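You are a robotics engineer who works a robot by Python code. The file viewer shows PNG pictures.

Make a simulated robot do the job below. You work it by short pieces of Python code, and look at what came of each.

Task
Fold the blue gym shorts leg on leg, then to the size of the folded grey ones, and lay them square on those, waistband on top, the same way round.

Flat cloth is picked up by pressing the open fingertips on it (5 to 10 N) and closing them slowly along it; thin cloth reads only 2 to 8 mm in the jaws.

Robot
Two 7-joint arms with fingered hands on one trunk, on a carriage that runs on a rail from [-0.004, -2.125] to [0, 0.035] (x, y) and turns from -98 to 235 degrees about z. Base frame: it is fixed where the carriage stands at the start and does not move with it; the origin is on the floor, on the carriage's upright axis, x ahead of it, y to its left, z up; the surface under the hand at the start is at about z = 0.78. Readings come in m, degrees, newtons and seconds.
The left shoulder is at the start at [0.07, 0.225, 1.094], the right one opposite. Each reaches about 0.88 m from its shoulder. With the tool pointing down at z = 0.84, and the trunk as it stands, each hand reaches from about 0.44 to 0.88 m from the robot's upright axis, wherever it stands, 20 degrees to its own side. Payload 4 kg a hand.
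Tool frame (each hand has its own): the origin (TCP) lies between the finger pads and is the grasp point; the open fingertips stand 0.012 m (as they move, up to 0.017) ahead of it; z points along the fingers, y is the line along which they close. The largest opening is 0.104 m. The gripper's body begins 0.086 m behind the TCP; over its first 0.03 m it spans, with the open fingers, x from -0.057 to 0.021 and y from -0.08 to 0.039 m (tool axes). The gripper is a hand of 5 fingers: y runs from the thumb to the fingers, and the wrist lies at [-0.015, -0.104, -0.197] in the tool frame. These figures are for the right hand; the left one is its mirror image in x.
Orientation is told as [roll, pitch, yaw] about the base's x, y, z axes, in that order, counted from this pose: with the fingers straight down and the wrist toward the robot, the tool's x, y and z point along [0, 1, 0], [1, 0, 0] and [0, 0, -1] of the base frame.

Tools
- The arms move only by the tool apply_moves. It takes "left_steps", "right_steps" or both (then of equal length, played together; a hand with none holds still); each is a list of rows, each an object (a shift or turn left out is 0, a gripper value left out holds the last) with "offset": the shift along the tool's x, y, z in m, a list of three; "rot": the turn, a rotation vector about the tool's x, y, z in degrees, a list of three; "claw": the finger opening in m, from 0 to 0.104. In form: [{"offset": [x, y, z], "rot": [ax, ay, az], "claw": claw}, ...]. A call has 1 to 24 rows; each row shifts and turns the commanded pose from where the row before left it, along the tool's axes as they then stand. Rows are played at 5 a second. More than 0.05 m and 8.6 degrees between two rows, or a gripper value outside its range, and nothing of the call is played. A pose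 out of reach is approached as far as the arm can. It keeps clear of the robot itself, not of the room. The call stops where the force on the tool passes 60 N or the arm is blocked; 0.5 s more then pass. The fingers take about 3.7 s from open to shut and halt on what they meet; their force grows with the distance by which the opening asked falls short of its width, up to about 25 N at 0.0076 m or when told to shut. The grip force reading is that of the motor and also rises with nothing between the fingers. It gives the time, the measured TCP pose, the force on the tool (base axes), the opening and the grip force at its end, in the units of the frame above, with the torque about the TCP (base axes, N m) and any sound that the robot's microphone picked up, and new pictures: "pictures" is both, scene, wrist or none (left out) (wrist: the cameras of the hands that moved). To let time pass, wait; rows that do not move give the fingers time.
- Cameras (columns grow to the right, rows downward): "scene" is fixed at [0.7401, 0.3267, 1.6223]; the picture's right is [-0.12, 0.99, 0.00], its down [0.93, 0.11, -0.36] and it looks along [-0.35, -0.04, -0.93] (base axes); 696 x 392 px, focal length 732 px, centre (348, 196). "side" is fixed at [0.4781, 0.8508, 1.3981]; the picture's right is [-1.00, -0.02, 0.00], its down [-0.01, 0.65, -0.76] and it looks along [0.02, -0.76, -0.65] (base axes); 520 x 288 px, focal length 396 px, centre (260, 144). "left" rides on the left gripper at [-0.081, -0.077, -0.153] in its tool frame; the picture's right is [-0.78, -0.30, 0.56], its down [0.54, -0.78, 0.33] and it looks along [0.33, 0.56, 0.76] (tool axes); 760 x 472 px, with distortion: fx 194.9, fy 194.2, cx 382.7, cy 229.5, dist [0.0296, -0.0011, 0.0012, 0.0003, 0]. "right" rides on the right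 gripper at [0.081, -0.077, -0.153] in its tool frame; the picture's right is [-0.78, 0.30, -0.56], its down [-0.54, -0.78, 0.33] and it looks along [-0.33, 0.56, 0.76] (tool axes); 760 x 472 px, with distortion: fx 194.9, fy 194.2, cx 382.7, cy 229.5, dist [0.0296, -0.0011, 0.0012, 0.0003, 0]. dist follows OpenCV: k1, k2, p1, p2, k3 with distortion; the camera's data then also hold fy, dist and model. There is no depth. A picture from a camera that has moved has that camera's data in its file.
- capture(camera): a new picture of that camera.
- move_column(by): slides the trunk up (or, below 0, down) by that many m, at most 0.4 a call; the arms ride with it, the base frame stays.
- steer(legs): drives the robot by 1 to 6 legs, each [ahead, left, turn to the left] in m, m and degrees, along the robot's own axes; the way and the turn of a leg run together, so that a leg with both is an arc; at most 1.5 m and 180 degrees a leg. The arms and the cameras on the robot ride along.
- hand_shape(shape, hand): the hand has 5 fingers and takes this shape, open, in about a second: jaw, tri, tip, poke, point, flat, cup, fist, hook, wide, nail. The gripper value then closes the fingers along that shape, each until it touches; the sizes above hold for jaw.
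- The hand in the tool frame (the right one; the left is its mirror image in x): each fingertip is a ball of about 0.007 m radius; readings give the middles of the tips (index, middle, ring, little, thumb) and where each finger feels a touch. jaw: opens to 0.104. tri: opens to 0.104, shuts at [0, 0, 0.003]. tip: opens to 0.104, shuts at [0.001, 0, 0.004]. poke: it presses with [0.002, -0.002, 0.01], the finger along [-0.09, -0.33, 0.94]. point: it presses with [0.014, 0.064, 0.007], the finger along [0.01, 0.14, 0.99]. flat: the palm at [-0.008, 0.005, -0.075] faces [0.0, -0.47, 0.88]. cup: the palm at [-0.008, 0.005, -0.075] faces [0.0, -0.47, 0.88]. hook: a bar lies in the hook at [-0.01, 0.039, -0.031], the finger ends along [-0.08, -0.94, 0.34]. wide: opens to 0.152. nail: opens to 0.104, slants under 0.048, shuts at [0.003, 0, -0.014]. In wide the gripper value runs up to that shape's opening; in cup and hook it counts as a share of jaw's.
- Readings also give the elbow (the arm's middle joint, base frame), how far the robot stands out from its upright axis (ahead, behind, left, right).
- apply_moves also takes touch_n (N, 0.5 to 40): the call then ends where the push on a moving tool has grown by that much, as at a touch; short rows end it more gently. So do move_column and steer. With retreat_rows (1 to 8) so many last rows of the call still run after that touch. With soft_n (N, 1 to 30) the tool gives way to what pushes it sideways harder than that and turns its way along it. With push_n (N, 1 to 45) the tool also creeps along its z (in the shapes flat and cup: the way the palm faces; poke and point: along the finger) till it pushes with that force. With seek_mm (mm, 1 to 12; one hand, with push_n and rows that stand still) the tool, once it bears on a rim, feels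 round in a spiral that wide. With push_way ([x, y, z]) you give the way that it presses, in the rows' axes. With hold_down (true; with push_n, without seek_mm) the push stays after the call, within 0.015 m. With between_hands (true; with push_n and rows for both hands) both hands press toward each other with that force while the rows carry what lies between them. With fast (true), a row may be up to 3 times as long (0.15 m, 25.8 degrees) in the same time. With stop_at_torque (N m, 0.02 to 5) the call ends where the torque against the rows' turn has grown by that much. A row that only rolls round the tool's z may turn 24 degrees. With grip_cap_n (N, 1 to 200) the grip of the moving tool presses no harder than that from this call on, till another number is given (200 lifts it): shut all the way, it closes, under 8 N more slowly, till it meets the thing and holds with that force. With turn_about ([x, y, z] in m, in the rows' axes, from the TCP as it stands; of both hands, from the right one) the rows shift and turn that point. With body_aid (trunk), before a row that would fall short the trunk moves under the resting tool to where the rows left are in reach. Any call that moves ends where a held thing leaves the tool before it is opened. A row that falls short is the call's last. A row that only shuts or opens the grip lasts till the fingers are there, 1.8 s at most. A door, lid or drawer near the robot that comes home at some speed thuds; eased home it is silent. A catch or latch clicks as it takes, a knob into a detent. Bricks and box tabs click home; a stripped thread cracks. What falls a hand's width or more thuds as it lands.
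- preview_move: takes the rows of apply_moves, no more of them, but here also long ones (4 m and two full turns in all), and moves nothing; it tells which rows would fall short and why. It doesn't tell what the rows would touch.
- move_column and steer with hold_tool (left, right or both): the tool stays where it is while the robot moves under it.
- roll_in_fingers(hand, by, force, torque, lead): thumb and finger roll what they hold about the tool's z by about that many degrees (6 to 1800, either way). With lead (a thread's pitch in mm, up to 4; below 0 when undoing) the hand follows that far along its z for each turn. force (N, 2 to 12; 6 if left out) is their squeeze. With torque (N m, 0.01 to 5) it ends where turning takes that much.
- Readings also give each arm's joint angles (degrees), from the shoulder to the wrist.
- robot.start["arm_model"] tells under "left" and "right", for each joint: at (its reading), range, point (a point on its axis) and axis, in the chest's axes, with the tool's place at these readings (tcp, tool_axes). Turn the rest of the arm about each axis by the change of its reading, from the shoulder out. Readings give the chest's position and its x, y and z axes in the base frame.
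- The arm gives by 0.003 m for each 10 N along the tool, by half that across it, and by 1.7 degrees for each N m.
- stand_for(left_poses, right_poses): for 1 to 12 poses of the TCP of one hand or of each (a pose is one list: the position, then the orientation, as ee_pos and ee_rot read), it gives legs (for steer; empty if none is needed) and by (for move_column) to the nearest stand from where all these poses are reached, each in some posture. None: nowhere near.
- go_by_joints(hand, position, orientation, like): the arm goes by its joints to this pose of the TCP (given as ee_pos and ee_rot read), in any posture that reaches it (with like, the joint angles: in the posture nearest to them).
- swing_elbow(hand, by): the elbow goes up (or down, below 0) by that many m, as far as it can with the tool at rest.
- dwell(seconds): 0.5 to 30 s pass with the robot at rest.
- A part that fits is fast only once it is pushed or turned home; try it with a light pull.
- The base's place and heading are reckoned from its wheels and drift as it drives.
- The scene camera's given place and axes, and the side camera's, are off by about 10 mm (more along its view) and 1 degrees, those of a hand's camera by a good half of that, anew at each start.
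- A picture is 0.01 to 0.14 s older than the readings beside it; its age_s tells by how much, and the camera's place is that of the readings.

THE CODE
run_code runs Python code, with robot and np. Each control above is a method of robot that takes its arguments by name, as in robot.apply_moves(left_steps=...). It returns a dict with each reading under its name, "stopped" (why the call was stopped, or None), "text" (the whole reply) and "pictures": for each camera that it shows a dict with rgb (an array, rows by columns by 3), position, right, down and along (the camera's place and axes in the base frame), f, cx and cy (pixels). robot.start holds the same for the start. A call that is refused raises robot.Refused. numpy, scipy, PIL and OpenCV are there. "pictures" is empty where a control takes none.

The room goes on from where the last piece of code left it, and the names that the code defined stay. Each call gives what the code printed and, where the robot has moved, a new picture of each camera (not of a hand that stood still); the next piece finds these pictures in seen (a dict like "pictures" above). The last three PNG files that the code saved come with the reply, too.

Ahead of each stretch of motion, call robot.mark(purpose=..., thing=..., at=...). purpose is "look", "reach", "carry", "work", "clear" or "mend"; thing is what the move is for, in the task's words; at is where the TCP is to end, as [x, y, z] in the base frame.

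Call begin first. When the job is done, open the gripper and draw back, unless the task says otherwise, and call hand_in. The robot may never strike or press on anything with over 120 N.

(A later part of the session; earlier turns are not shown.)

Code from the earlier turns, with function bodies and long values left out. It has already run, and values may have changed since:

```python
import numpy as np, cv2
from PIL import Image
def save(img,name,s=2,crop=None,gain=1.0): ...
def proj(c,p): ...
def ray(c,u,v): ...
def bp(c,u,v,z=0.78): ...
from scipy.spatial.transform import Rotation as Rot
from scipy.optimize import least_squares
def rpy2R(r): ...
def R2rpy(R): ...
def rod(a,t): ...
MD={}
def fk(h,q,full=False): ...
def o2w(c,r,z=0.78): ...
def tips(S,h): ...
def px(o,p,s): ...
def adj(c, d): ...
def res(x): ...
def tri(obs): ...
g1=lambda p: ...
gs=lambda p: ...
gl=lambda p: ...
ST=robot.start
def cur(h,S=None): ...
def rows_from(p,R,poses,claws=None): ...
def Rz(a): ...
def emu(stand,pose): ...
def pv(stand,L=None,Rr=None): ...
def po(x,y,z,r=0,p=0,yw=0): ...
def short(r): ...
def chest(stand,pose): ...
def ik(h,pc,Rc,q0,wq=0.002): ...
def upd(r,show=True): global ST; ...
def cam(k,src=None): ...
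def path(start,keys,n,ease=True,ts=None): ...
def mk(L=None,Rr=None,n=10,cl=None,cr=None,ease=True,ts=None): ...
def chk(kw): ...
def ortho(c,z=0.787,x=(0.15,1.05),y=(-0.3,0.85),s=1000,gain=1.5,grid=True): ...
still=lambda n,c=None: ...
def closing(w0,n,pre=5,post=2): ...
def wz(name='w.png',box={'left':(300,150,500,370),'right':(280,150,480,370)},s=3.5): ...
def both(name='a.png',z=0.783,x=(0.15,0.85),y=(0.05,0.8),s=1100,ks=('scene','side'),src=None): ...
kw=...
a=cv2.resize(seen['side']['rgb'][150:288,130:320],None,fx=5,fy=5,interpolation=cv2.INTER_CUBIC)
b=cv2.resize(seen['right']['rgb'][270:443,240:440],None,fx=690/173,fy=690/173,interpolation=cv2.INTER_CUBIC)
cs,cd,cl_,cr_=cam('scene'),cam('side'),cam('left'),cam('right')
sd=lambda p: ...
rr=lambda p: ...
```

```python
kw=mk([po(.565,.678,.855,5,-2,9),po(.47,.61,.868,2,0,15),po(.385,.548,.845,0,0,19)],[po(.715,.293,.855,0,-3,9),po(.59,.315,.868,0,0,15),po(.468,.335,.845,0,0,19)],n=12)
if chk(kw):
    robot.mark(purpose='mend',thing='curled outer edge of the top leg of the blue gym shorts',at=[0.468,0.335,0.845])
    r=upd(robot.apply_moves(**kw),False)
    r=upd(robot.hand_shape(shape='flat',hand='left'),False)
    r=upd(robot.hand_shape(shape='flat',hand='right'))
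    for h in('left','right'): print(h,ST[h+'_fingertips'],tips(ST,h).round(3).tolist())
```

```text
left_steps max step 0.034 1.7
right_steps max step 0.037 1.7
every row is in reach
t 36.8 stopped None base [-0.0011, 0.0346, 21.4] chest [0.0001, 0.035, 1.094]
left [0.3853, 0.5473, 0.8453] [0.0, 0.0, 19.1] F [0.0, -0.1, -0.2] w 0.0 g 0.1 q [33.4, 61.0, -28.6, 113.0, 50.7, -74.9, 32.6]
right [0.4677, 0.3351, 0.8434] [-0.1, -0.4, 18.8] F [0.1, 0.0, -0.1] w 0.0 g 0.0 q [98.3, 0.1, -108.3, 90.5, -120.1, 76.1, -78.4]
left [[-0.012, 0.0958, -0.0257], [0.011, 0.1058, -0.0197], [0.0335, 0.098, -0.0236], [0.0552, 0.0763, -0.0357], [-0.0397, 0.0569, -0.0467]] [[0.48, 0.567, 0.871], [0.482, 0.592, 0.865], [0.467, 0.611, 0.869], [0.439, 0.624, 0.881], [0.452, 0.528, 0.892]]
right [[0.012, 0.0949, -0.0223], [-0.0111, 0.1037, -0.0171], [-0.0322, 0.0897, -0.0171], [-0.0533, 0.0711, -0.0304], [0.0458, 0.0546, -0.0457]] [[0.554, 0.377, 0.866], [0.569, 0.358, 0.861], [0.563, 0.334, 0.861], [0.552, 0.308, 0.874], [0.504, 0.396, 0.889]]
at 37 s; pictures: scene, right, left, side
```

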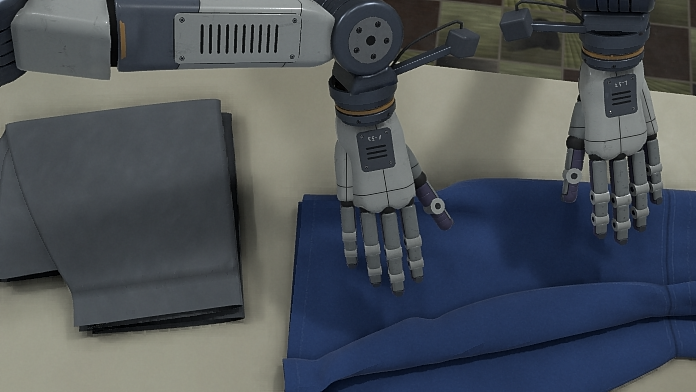

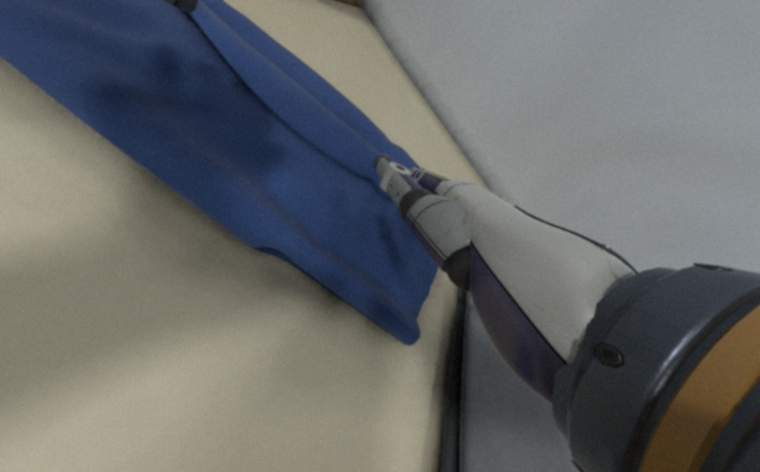

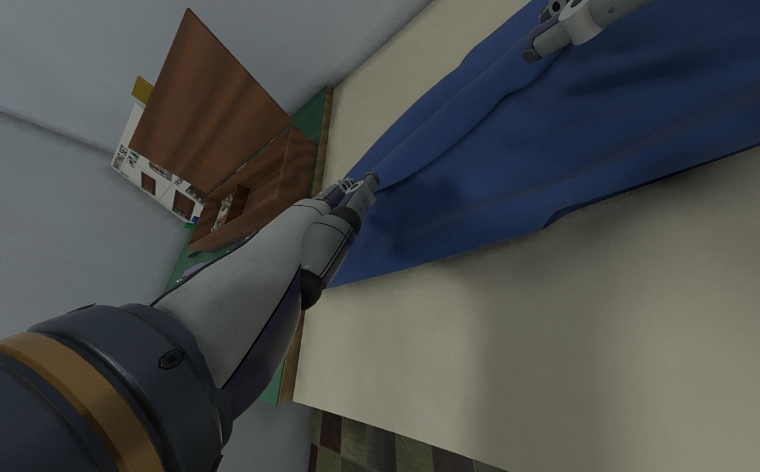

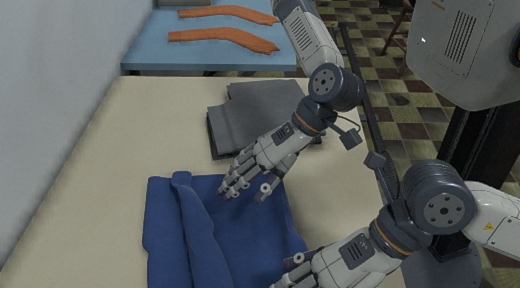

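```python
d=np.array([np.cos(np.radians(19)),np.sin(np.radians(19)),0])
l0=np.array([.385,.547,.778]); r0=np.array([.468,.335,.778]); Rf=rpy2R([0,0,19])
kw=mk([(l0+[0,0,.012],Rf),(l0+d*.012,Rf),(l0+d*.08,Rf)],[(r0+[0,0,.012],Rf),(r0+d*.010,Rf),(r0+d*.08,Rf)],n=16,ts=[0,4,6.5,16],ease=False)
if chk(kw):
    robot.mark(purpose='mend',thing='sweep the curled edge of the blue gym shorts out flat',at=list(map(float,r0+d*.18)))
    r=upd(robot.apply_moves(**kw))
    for h in('left','right'): print(h,tips(ST,h).round(3).tolist())
```

```text
left_steps max step 0.018 0.0
right_steps max step 0.018 0.1
every row is in reach
t 40.6 stopped None base [-0.0011, 0.0346, 21.4] chest [-0.0001, 0.035, 1.0952]
left [0.4601, 0.5733, 0.7776] [0.0, 0.0, 19.1] F [0.0, -0.2, -0.1] w 0.0 g 0.0 q [38.6, 48.1, -35.1, 92.7, 43.8, -67.4, 24.3]
right [0.543, 0.3616, 0.7774] [-0.1, 0.1, 19.4] F [0.0, -0.1, 0.0] w 0.096 g 0.1 q [84.8, -1.9, -104.6, 69.7, -128.3, 68.6, -93.0]
   left joints allow a turn about the tool's z of : [110.0, -160.0]
   right joints allow a turn about the tool's z of : [50.0, -50.0]
left [[0.555, 0.593, 0.803], [0.556, 0.618, 0.797], [0.542, 0.637, 0.801], [0.514, 0.65, 0.813], [0.527, 0.554, 0.824]]
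right [[0.63, 0.405, 0.802], [0.646, 0.386, 0.797], [0.646, 0.364, 0.801], [0.632, 0.335, 0.814], [0.582, 0.419, 0.823]]
at 41 s; pictures: scene, right, left, side
```

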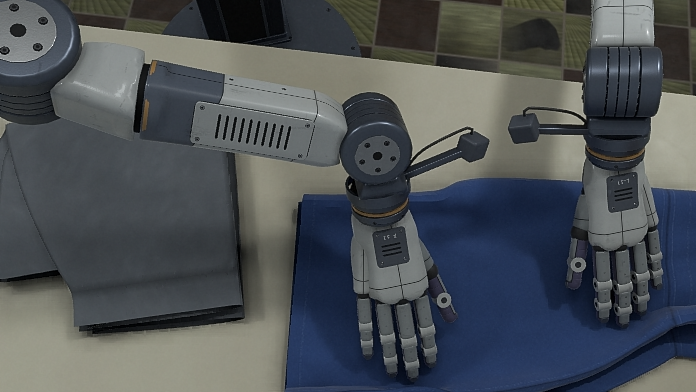

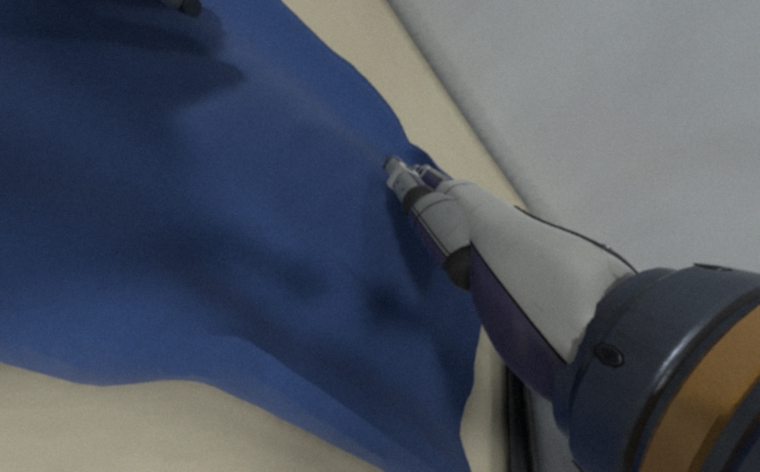

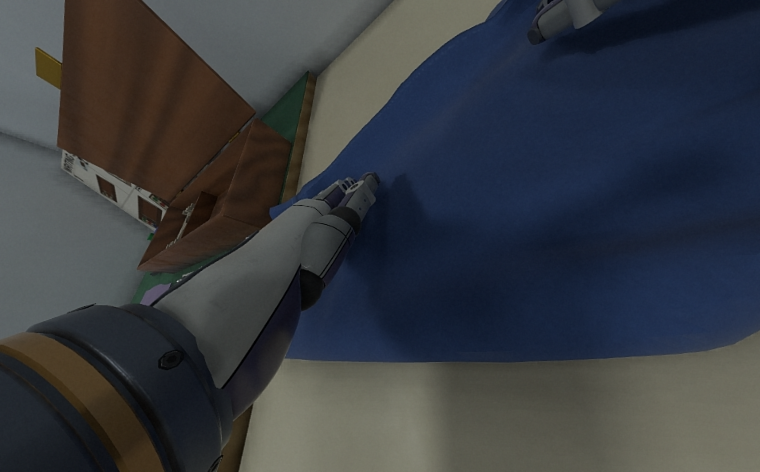

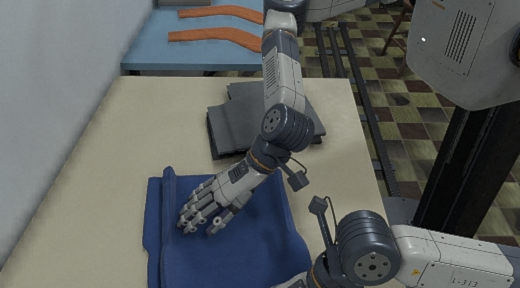

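```python
def tipkey(h,tx,ty,tz,r=0,p=0,yw=0):
    R=rpy2R([r,p,yw]); o=np.array([0.011 if h=='left' else -0.011,0.1058,-0.0197]); return (np.array([tx,ty,tz])-R@o,R)
kw=mk([tipkey('left',.585,.645,.797,0,0,20),tipkey('left',.622,.675,.797,0,0,22)],[tipkey('right',.695,.372,.797,0,0,16),tipkey('right',.748,.350,.797,0,0,13)],n=11,ease=False)
if chk(kw):
    r=upd(robot.apply_moves(**kw))
    for h in('left','right'): print(h,tips(ST,h).round(3).tolist())
```

```text
left_steps max step 0.008 0.3
right_steps max step 0.009 0.7
every row is in reach
t 43.5 stopped None base [-0.0011, 0.0346, 21.4] chest [0.0, 0.0349, 1.0962]
left [0.5285, 0.6251, 0.7768] [-0.1, 0.2, 22.0] F [0.0, -0.5, 0.0] w 0.0 g 0.0 q [50.2, 38.0, -37.0, 68.9, 43.3, -64.0, 14.7]
right [0.6422, 0.3363, 0.7776] [-0.2, 0.2, 12.9] F [0.0, 0.1, -0.1] w 0.096 g 0.0 q [81.9, -1.4, -99.8, 52.3, -127.2, 64.2, -104.5]
   left joints allow a turn about the tool's z of : [60.0, -100.0]
   right joints allow a turn about the tool's z of : [30.0, -40.0]
left [[0.622, 0.65, 0.802], [0.623, 0.675, 0.796], [0.607, 0.693, 0.8], [0.579, 0.705, 0.812], [0.596, 0.61, 0.823]]
right [[0.734, 0.37, 0.802], [0.748, 0.35, 0.797], [0.745, 0.327, 0.801], [0.728, 0.3, 0.814], [0.688, 0.389, 0.823]]
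at 44 s; pictures: scene, right, left, side
```

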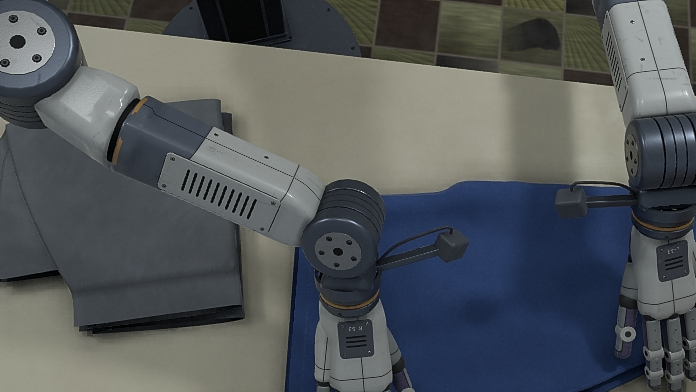

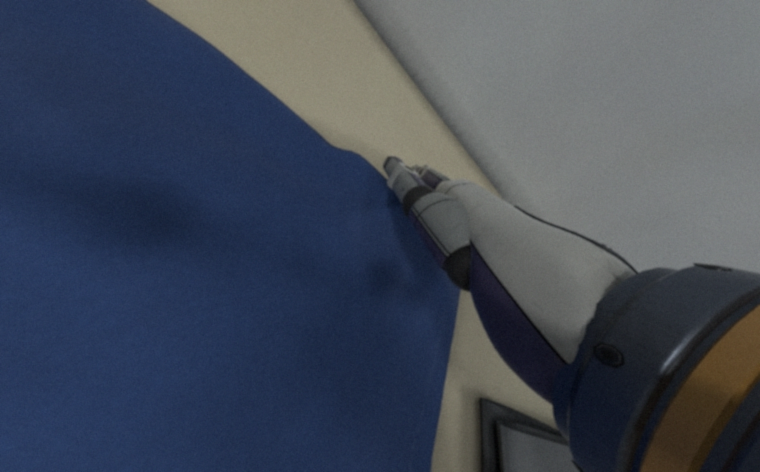

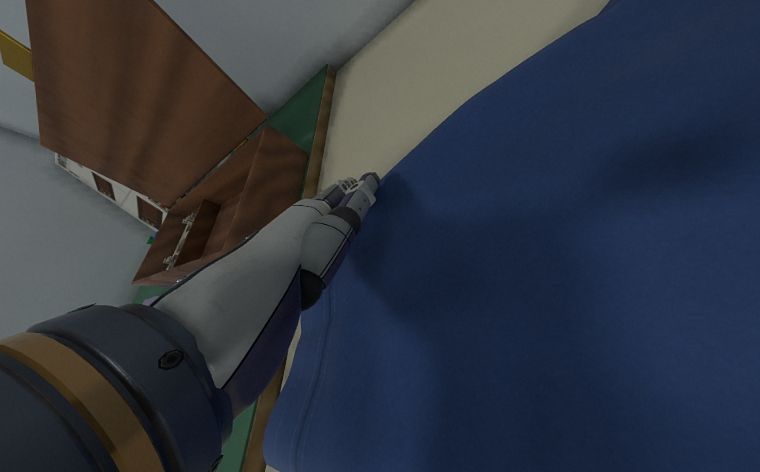

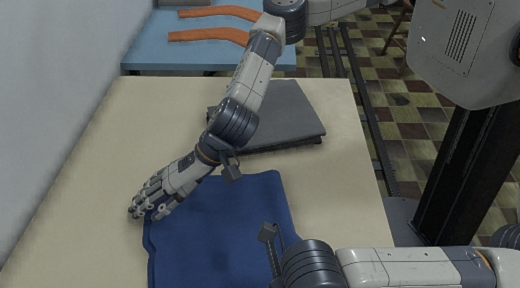

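```python
both(x=(0.3,0.8),y=(0.15,0.8),s=1250,z=0.788)
save(seen['side']['rgb'],'c.png',6,(120,140,330,288),gain=1.9)
save(seen['scene']['rgb'],'b.png',4,(280,160,696,392),gain=2.4)
```

```text
at 44 s; pictures: a.png, c.png, b.png
```

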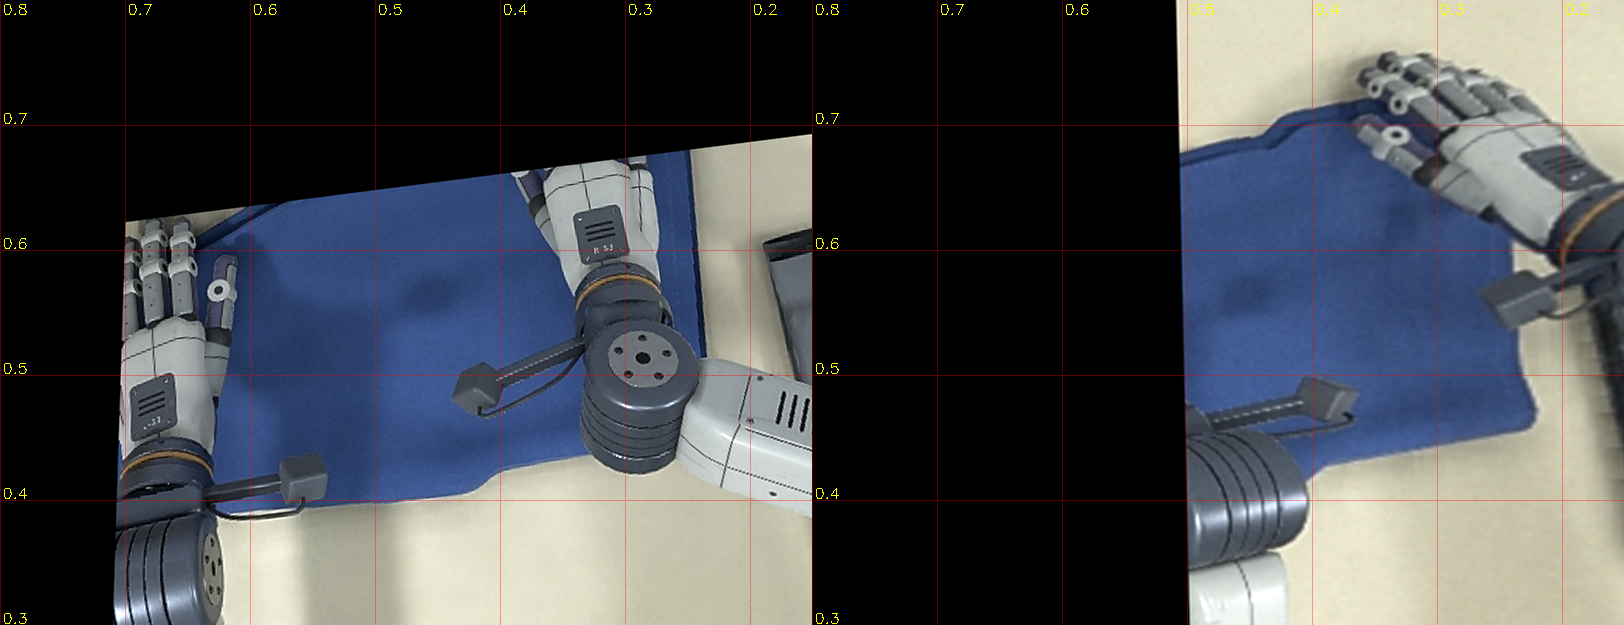

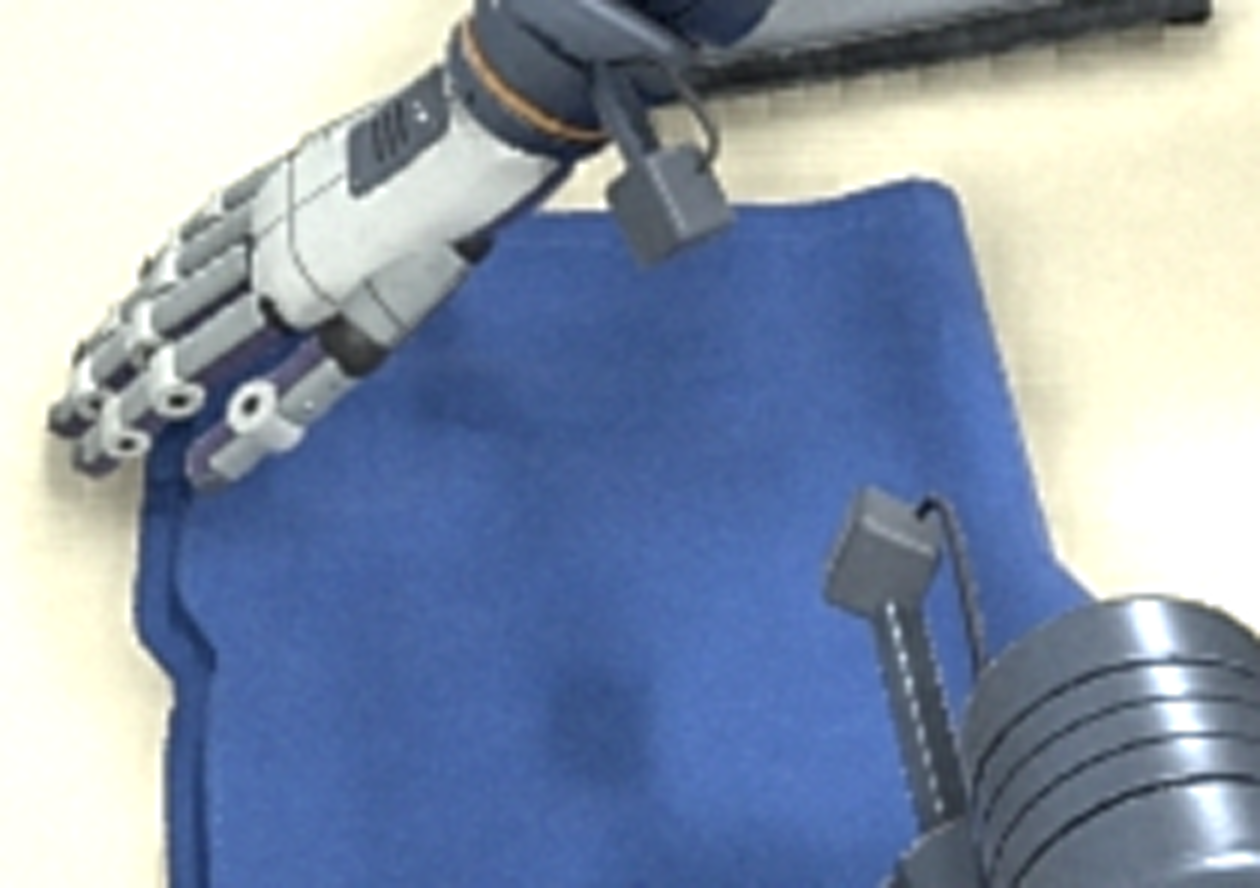

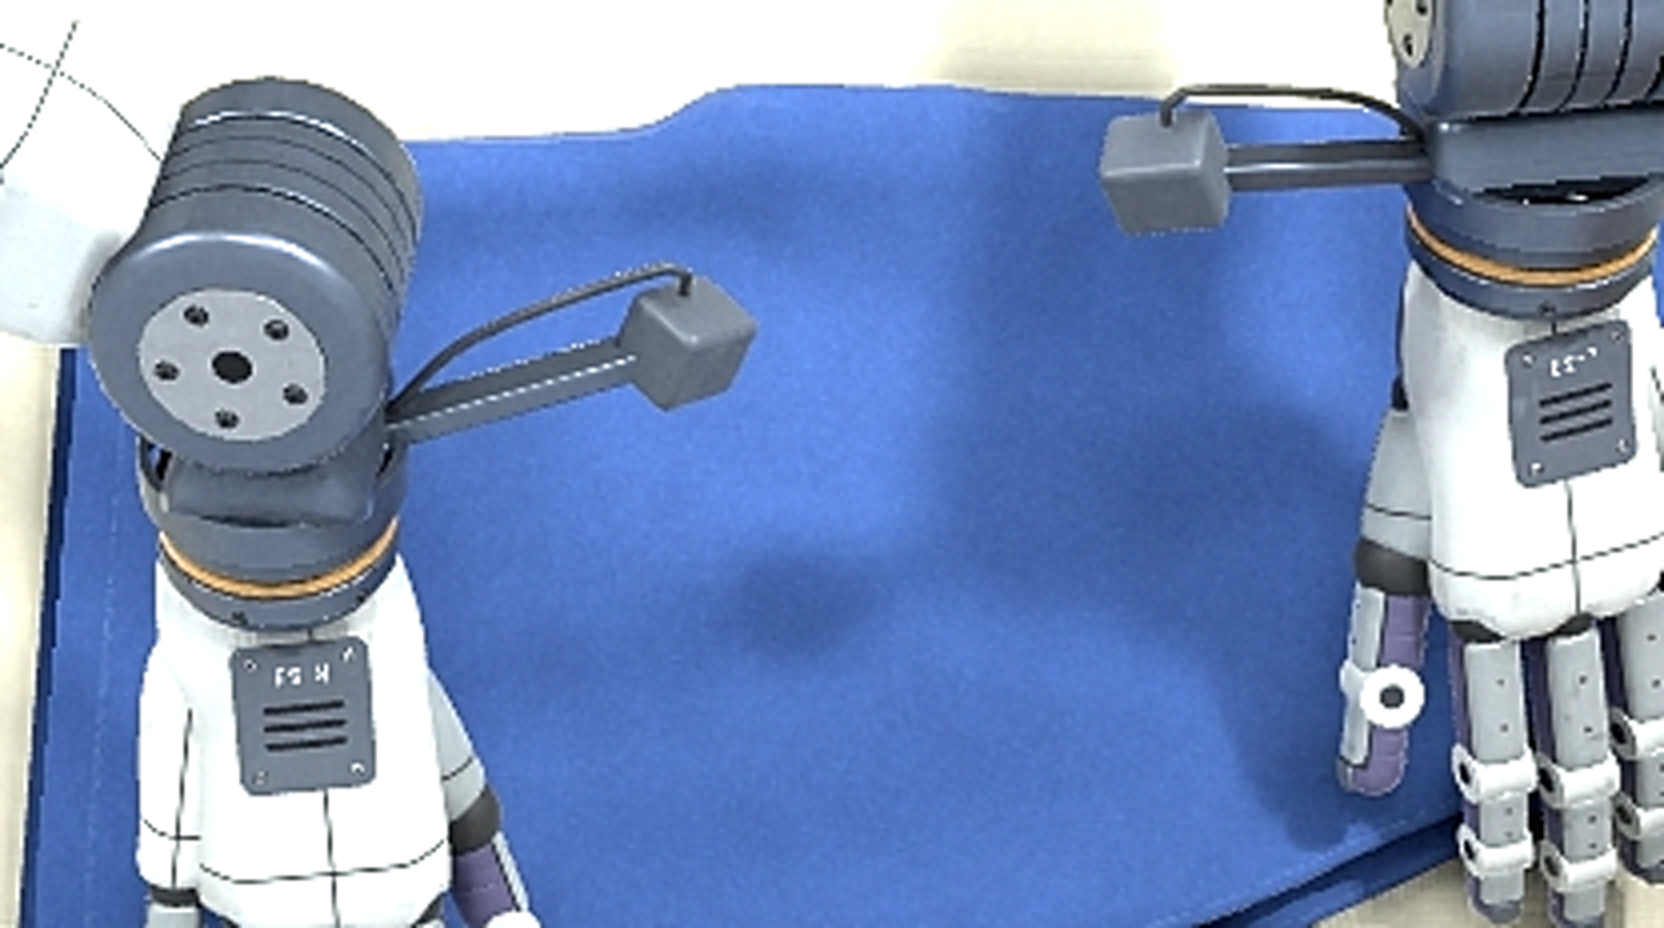

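```python
CR=np.array([0.406,0.411,0]); AX=np.array([-0.087,0.996,0]); NX=np.array([0.996,0.087,0])
def gp(a,n,z): return CR+a*AX+n*NX+np.array([0,0,z])
def Rt(yaw,tilt=0,pitch=0):
    # tilt: about the hand's forward direction (+ : fingers point to its left); pitch + : fingers point back
    return Rz(yaw)@rpy2R([tilt,pitch,0])
def scan(h,stand,pose,seeds=None):
    pc,Rc=chest(stand,pose); m=MD[h]; out=[]
    for ez in (-0.25,-0.18,-0.1,0.0,0.1):
        for q0 in seeds or [np.array([60,30,-50,70,50,-70,0.])]:
            def f(q):
                p,R,pts,_=fk(h,q,True); return np.r_[(p-pc)*10,Rot.from_matrix(R@Rc.T).as_rotvec(),(pts[3][2]-ez)*0.1]
            s=least_squares(f,q0,bounds=(m['rng'][:,0]+1,m['rng'][:,1]-1)); p,R,pts,_=fk(h,s.x,True)
            print('  ',h,s.x.round(0).tolist(),'err',round(np.linalg.norm(s.fun[:6]),3),'elbow',pts[3].round(2).tolist())
for st in [(0.035,58,1.094)]:
    print(st)
    scan('right',st,(gp(.028,.252,.797),Rt(95,8)))
    scan('left',st,(gp(.028,.04,.797),Rt(88,-3)))
    print('lifted')
    scan('right',st,(gp(-.06,.212,1.07),Rt(90,8)))
    scan('left',st,(gp(-.06,.0,1.07),Rt(83,-3)))
for st in [(-0.1,14,1.094),(-0.1,14,1.2),(0.035,10,1.2)]:
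    print(st)
    scan('right',st,(np.array([.435,-.125,.83]),Rt(14,8,-30)))
    scan('left',st,(np.array([.38,.08,.83]),Rt(8,-3,-30)))
```

```text
(0.035, 58, 1.094)
   right [56.0, 16.0, 10.0, 46.0, 34.0, -88.0, -50.0] err 0.0 elbow [0.35, -0.32, -0.16]
   right [56.0, 16.0, 10.0, 46.0, 34.0, -88.0, -50.0] err 0.0 elbow [0.35, -0.32, -0.16]
   right [67.0, 38.0, -55.0, 46.0, 92.0, -65.0, -38.0] err 0.0 elbow [0.33, -0.42, -0.1]
   right [92.0, 39.0, -122.0, 46.0, 149.0, -47.0, -51.0] err 0.0 elbow [0.35, -0.42, -0.0]
   right [96.0, 36.0, -134.0, 46.0, 163.0, -45.0, -57.0] err 0.0 elbow [0.35, -0.41, 0.02]
   left [54.0, -22.0, -56.0, 60.0, -3.0, -102.0, 84.0] err 0.0 elbow [0.33, 0.08, -0.17]
   left [54.0, -22.0, -56.0, 60.0, -3.0, -102.0, 84.0] err 0.0 elbow [0.33, 0.08, -0.17]
   left [71.0, -16.0, -83.0, 60.0, 32.0, -97.0, 103.0] err 0.0 elbow [0.38, 0.11, -0.1]
   left [91.0, -18.0, -113.0, 60.0, 67.0, -82.0, 116.0] err 0.0 elbow [0.39, 0.1, -0.0]
   left [99.0, -22.0, -124.0, 60.0, 79.0, -74.0, 119.0] err 0.0 elbow [0.38, 0.08, 0.03]
lifted
   right [70.0, 33.0, -5.0, 74.0, 57.0, -114.0, -16.0] err 0.0 elbow [0.35, -0.41, -0.08]
   right [70.0, 33.0, -5.0, 74.0, 57.0, -114.0, -16.0] err 0.0 elbow [0.35, -0.41, -0.08]
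   right [70.0, 33.0, -5.0, 74.0, 57.0, -114.0, -16.0] err 0.0 elbow [0.35, -0.41, -0.08]
   right [87.0, 55.0, -52.0, 74.0, 93.0, -88.0, -10.0] err 0.0 elbow [0.28, -0.49, -0.0]
   right [122.0, 58.0, -111.0, 74.0, 122.0, -68.0, -16.0] err 0.0 elbow [0.24, -0.5, 0.1]
   left [107.0, -16.0, -77.0, 73.0, 66.0, -114.0, 106.0] err 0.001 elbow [0.38, 0.11, 0.1]
   left [107.0, -16.0, -77.0, 73.0, 66.0, -114.0, 106.0] err 0.001 elbow [0.38, 0.11, 0.1]
   left [107.0, -17.0, -77.0, 73.0, 66.0, -114.0, 106.0] err 0.001 elbow [0.37, 0.11, 0.1]
   left [107.0, -17.0, -77.0, 73.0, 66.0, -114.0, 106.0] err 0.0 elbow [0.37, 0.11, 0.1]
   left [107.0, -16.0, -77.0, 73.0, 67.0, -114.0, 107.0] err 0.0 elbow [0.37, 0.11, 0.1]
(-0.1, 14, 1.094)
   right [8.0, 46.0, -57.0, 143.0, -38.0, -73.0, 77.0] err 0.195 elbow [0.12, -0.46, -0.25]
   right [35.0, 52.0, -85.0, 143.0, -36.0, -85.0, 93.0] err 0.195 elbow [0.2, -0.48, -0.18]
   right [62.0, 49.0, -113.0, 143.0, -31.0, -95.0, 108.0] err 0.195 elbow [0.27, -0.47, -0.12]
   right [87.0, 34.0, -141.0, 143.0, -20.0, -106.0, 131.0] err 0.195 elbow [0.36, -0.41, -0.03]
   right [92.0, 29.0, -146.0, 143.0, -17.0, -109.0, 138.0] err 0.195 elbow [0.37, -0.38, -0.01]
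   left [26.0, 38.0, -72.0, 143.0, -29.0, -90.0, 70.0] err 0.097 elbow [0.2, 0.42, -0.25]
   left [50.0, 40.0, -95.0, 143.0, -23.0, -98.0, 88.0] err 0.097 elbow [0.28, 0.43, -0.18]
   left [72.0, 35.0, -117.0, 143.0, -14.0, -105.0, 107.0] err 0.097 elbow [0.34, 0.41, -0.1]
   left [93.0, 21.0, -136.0, 143.0, -1.0, -108.0, 132.0] err 0.097 elbow [0.39, 0.34, 0.0]
   left [104.0, 9.0, -146.0, 143.0, 9.0, -107.0, 149.0] err 0.097 elbow [0.4, 0.26, 0.06]
(-0.1, 14, 1.2)
   right [-0.0, 45.0, -54.0, 132.0, -38.0, -61.0, 81.0] err 0.0 elbow [0.08, -0.46, -0.25]
   right [37.0, 52.0, -95.0, 132.0, -36.0, -77.0, 104.0] err 0.0 elbow [0.2, -0.48, -0.18]
   right [71.0, 41.0, -134.0, 132.0, -28.0, -91.0, 127.0] err 0.0 elbow [0.32, -0.44, -0.1]
   right [80.0, 32.0, -146.0, 132.0, -23.0, -97.0, 138.0] err 0.0 elbow [0.36, -0.4, -0.07]
   right [80.0, 32.0, -146.0, 132.0, -23.0, -97.0, 138.0] err 0.0 elbow [0.36, -0.4, -0.07]
   left [18.0, 42.0, -75.0, 131.0, -37.0, -73.0, 82.0] err 0.0 elbow [0.16, 0.44, -0.25]
   left [49.0, 42.0, -108.0, 131.0, -31.0, -87.0, 102.0] err 0.0 elbow [0.27, 0.44, -0.18]
   left [74.0, 29.0, -136.0, 131.0, -20.0, -98.0, 125.0] err 0.0 elbow [0.36, 0.38, -0.1]
   left [82.0, 19.0, -146.0, 131.0, -13.0, -102.0, 138.0] err 0.0 elbow [0.39, 0.33, -0.06]
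   left [82.0, 19.0, -146.0, 131.0, -13.0, -102.0, 138.0] err 0.0 elbow [0.39, 0.33, -0.06]
(0.035, 10, 1.2)
   right [-36.0, 30.0, -1.0, 133.0, 2.0, -27.0, 31.0] err 0.0 elbow [-0.08, -0.4, -0.25]
   right [-29.0, 56.0, -19.0, 133.0, -34.0, -35.0, 83.0] err 0.0 elbow [-0.01, -0.5, -0.18]
   right [20.0, 75.0, -79.0, 133.0, -46.0, -53.0, 114.0] err 0.0 elbow [0.11, -0.55, -0.1]
   right [79.0, 66.0, -146.0, 133.0, -46.0, -69.0, 131.0] err 0.0 elbow [0.21, -0.53, -0.04]
   right [79.0, 66.0, -146.0, 133.0, -46.0, -69.0, 131.0] err 0.0 elbow [0.21, -0.53, -0.04]
   left [41.0, 19.0, -104.0, 122.0, -32.0, -103.0, 96.0] err 0.0 elbow [0.28, 0.32, -0.25]
   left [59.0, 12.0, -121.0, 122.0, -16.0, -111.0, 115.0] err 0.0 elbow [0.35, 0.28, -0.18]
   left [75.0, -0.0, -135.0, 122.0, 3.0, -114.0, 138.0] err 0.0 elbow [0.4, 0.21, -0.1]
   left [89.0, -17.0, -146.0, 122.0, 23.0, -109.0, 161.0] err 0.0 elbow [0.39, 0.12, -0.02]
   left [89.0, -17.0, -146.0, 122.0, 23.0, -108.0, 161.0] err 0.001 elbow [0.39, 0.12, -0.02]
at 44 s; pictures: none, as the robot has not moved
```

```python
kw=mk([po(.515,.615,.83,0,0,25),po(.40,.53,.90,0,0,48)],[po(.642,.338,.83,0,0,15),po(.64,.35,.91,0,0,28)],n=10)
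if chk(kw):
    robot.mark(purpose='reach',thing='both sides of the blue gym shorts at the cross fold',at=[0.655,0.461,0.80])
    r=upd(robot.apply_moves(**kw),False)
    r=upd(robot.hand_shape(shape='jaw',hand='left'),False)
    r=upd(robot.hand_shape(shape='jaw',hand='right'),False)
    r=upd(robot.steer(legs=[[0,0,33.5]],hold_tool='both'))
```

```text
left_steps max step 0.028 4.0
right_steps max step 0.017 2.7
every row is in reach
t 53.0 stopped None base [-0.0014, 0.0314, 54.6] chest [0.0001, 0.0349, 1.0939]
left [0.4027, 0.5282, 0.9006] [0.1, -0.2, 47.6] F [0.1, -0.1, -0.2] w 0.097 g 0.0 q [65.2, 4.1, -54.0, 82.7, 27.5, -93.2, 47.2]
right [0.6421, 0.3456, 0.9095] [0.3, -0.2, 27.7] F [0.0, -0.1, -0.1] w 0.0966 g 0.1 q [95.9, 58.0, -95.8, 98.5, -122.2, 75.3, -107.5]
at 53 s; pictures: scene, right, left, side
```

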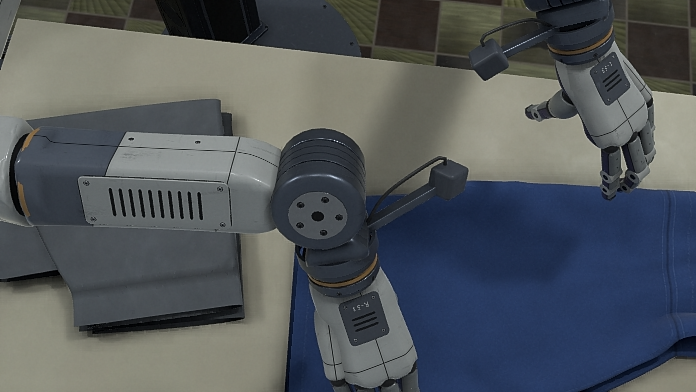

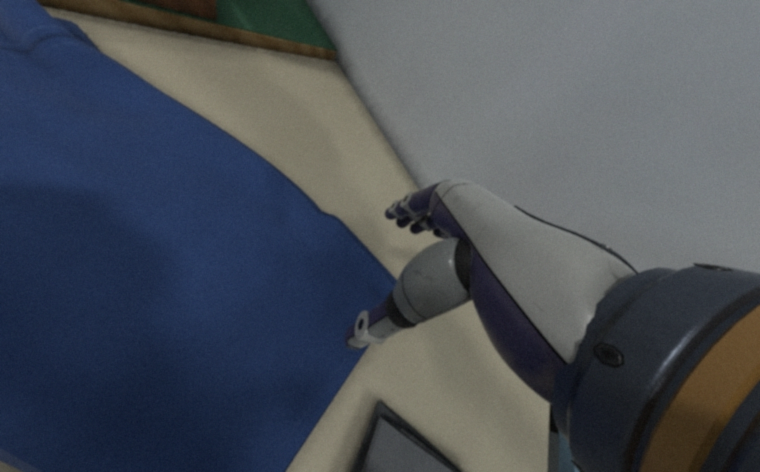

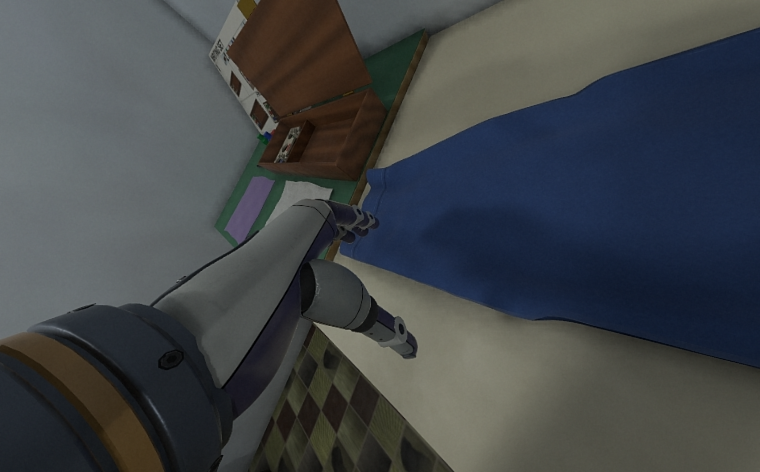

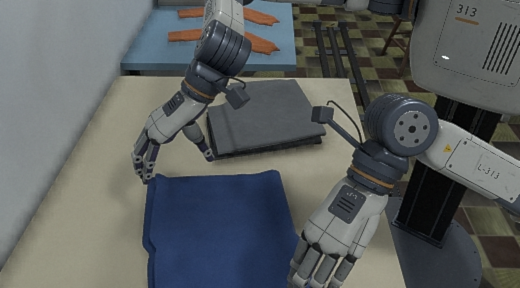

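```python
both(x=(0.3,0.8),y=(0.15,0.8),s=1250,z=0.787)
both('b.png',ks=('left','right'),x=(0.3,0.8),y=(0.15,0.8),s=1250,z=0.787)
a=cv2.resize(seen['left']['rgb'][130:280,320:470],None,fx=5,fy=5,interpolation=cv2.INTER_CUBIC)*2.6
b=cv2.resize(seen['right']['rgb'][0:150,0:150],None,fx=5,fy=5,interpolation=cv2.INTER_CUBIC)*2.0
Image.fromarray(np.clip(np.hstack([a,b]),0,255).astype(np.uint8)).save('c.png')
def stand_now():
    B=np.array(ST['chest axes']); c=ST['chest position']; return (c[1],np.degrees(np.arctan2(B[0][1],B[0][0])),c[2])
st=stand_now(); print(st)
tgt=(gp(.02,.25,.875),Rt(92,6))
qa=np.array(ST['right_joint angles']); qb,e,el=ik('right',*chest(st,tgt),np.array([72,38,-62,46,95,-65,-38.])); print(qb.round(0),e,el)
for s in np.linspace(0,1,9):
    p,R,pts,_=fk('right',qa+(qb-qa)*s,True); W=lambda v:(Rz(st[1])@v+[0,st[0],st[2]]).round(3)
    print(W(p),R2rpy(Rz(st[1])@R).round(0),'wrist',W(pts[5]),'cam',W(p+R@[.081,-.077,-.153]))
```

```text
(0.0349, np.float64(54.76671212325805), 1.0939)
[ 76.  39. -63.  53.  92. -67. -28.] 6.9693789079208e-08 [ 0.34013324 -0.42401198 -0.05867668]
[0.642 0.346 0.909] [ 0. -0. 28.] wrist [0.556 0.283 1.106] cam [0.535 0.381 1.063]
[0.555 0.427 0.93 ] [34. 20. 28.] wrist [0.573 0.298 1.112] cam [0.551 0.404 1.118]
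[0.516 0.498 1.018] [74. 40. 37.] wrist [0.59  0.311 1.116] cam [0.606 0.409 1.159]
[0.557 0.54  1.12 ] [132.  53.  65.] wrist [0.608 0.322 1.117] cam [0.677 0.397 1.156]
[0.662 0.545 1.169] [-163.   46.   99.] wrist [0.625 0.331 1.115] cam [0.724 0.378 1.106]
[0.769 0.522 1.131] [-117.   27.  111.] wrist [0.643 0.339 1.11 ] cam [0.722 0.363 1.039]
[0.811 0.491 1.026] [-77.   9. 107.] wrist [0.66  0.344 1.101] cam [0.677 0.362 0.995]
[0.763 0.467 0.919] [-36.  -0.  98.] wrist [0.677 0.348 1.088] cam [0.621 0.368 0.996]
[0.653 0.453 0.875] [ 6.  0. 92.] wrist [0.692 0.349 1.07 ] cam [0.591 0.373 1.036]
at 53 s; pictures: a.png, b.png, c.png
```

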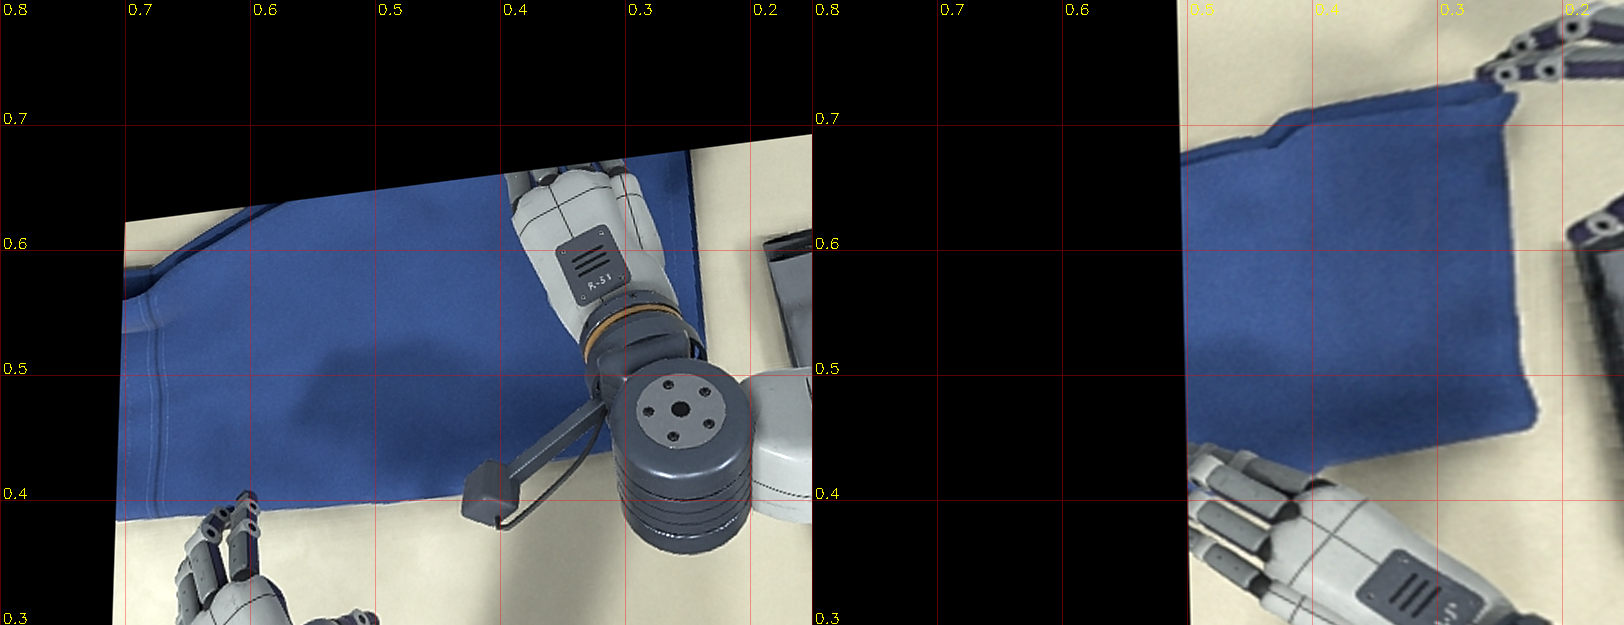

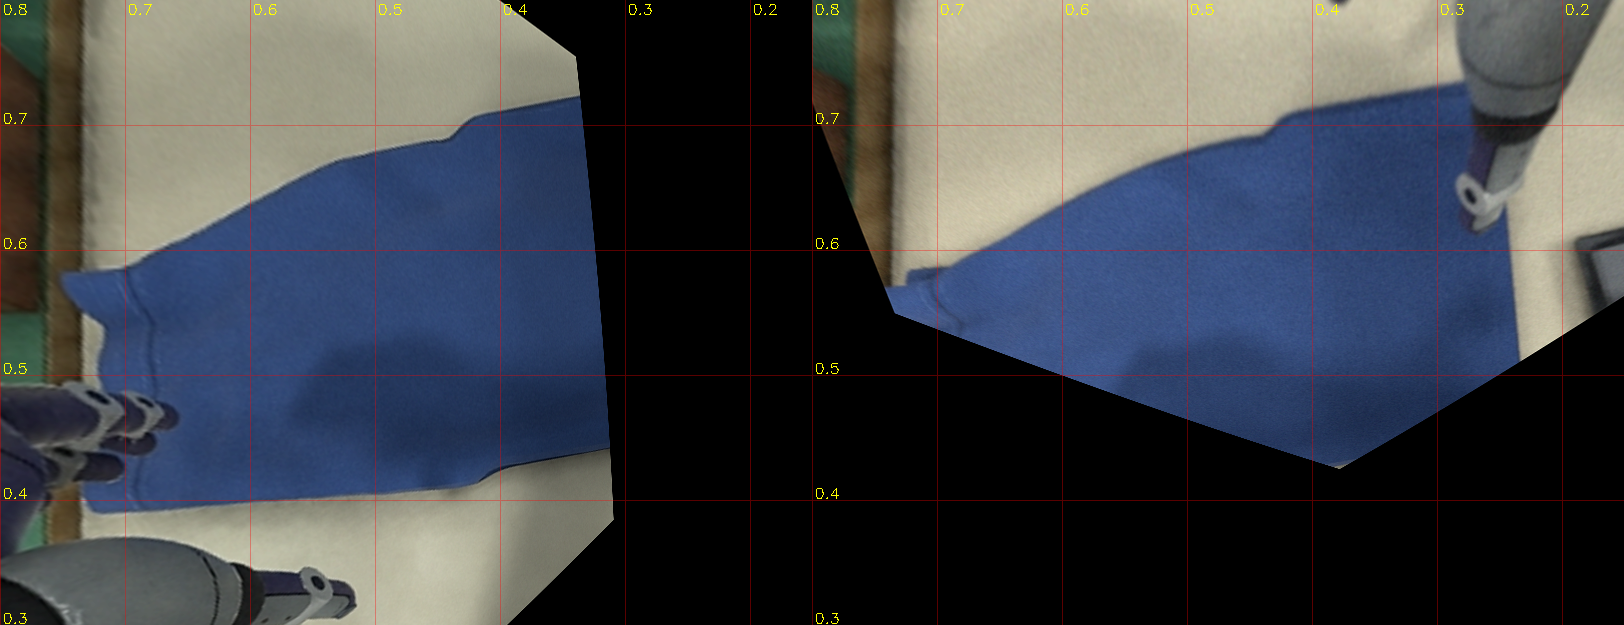

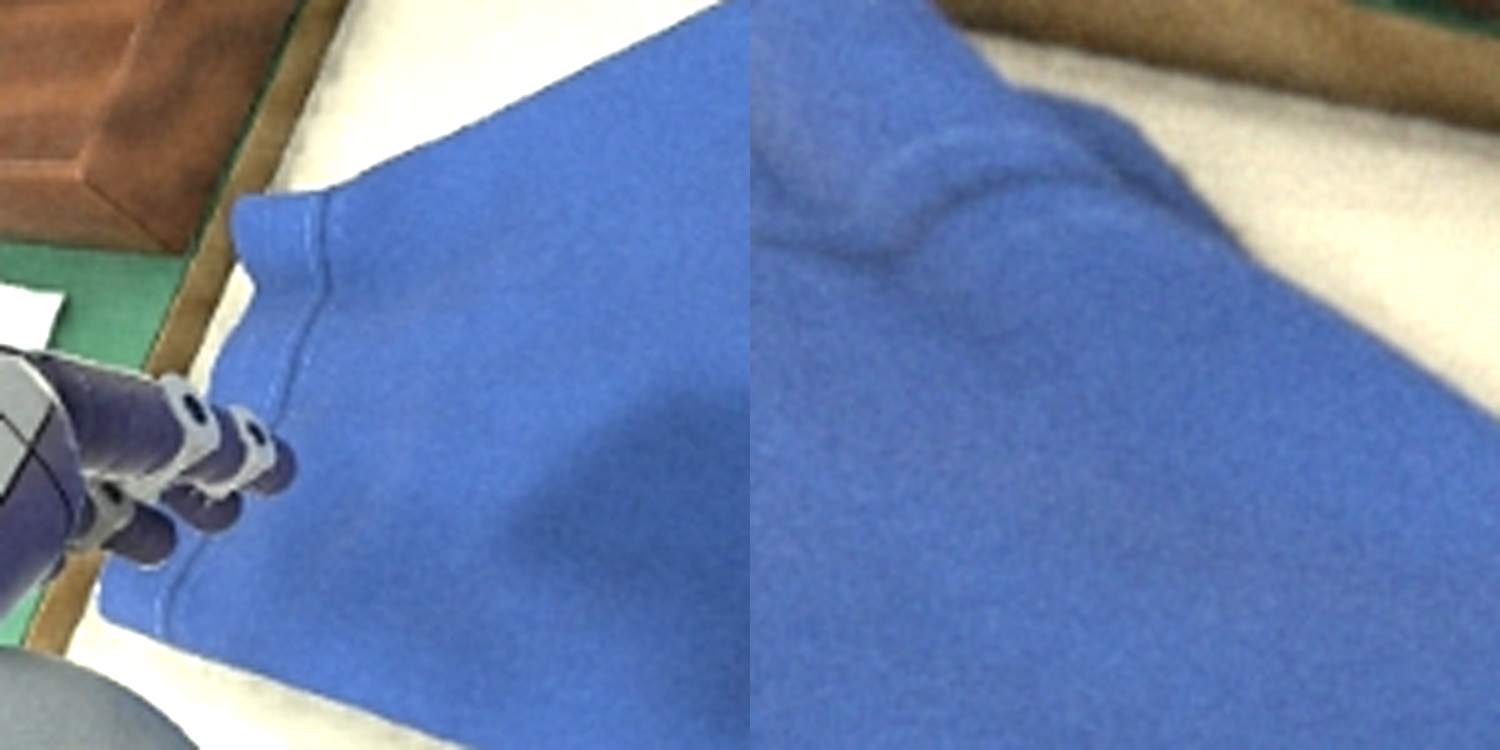

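```python
try:
    r=upd(robot.go_by_joints(hand='right',position=[float(v) for v in tgt[0]],orientation=[float(v) for v in R2rpy(tgt[1])],like=[float(v) for v in qb]))
except robot.Refused as e: print('refused',e)
```

```text
t 60.5 stopped None base [-0.0014, 0.0315, 54.5] chest [0.0001, 0.0349, 1.094]
left [0.4028, 0.5282, 0.9004] [0.2, -0.2, 47.6] F [0.0, -0.3, -0.4] w 0.097 g 0.1 q [65.2, 4.1, -54.0, 82.7, 27.5, -93.2, 47.2]
right [0.6532, 0.4527, 0.8749] [5.8, 0.0, 91.9] F [0.3, 0.2, -0.3] w 0.0966 g 0.0 q [74.3, 38.2, -59.4, 53.5, 89.3, -68.0, -27.5]
at 61 s; pictures: scene, right, side
```

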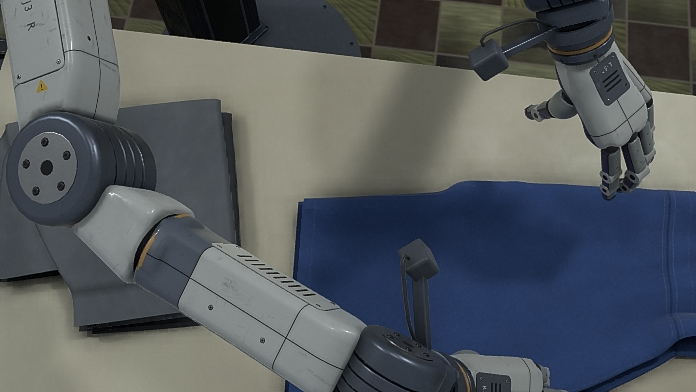

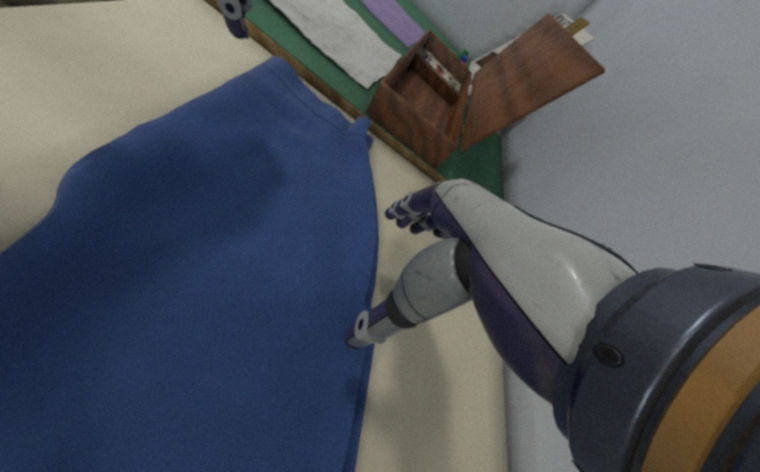

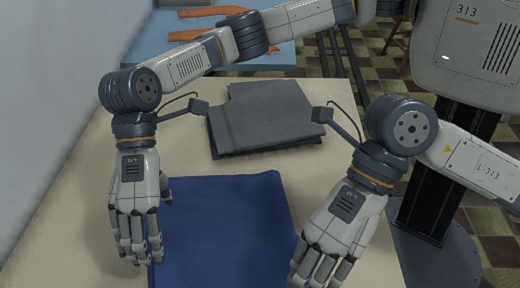

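```python
a=ortho(cam('right'),0.785,x=(0.58,0.76),y=(0.36,0.60),s=4000,gain=2.0)
b=ortho(cam('side'),0.785,x=(0.58,0.76),y=(0.36,0.60),s=4000,gain=2.0,) 
Image.fromarray(a).save('a.png')
both('b.png',ks=('right','scene'),x=(0.3,0.8),y=(0.15,0.8),s=1250,z=0.787)
print(tips(ST,'right').round(4))
```

```text
[[0.645  0.5109 0.8729]
 [0.6612 0.5115 0.8704]
 [0.6784 0.5134 0.8719]
 [0.696  0.5123 0.8894]
 [0.6546 0.3941 0.8727]]
at 61 s; pictures: a.png, b.png
```

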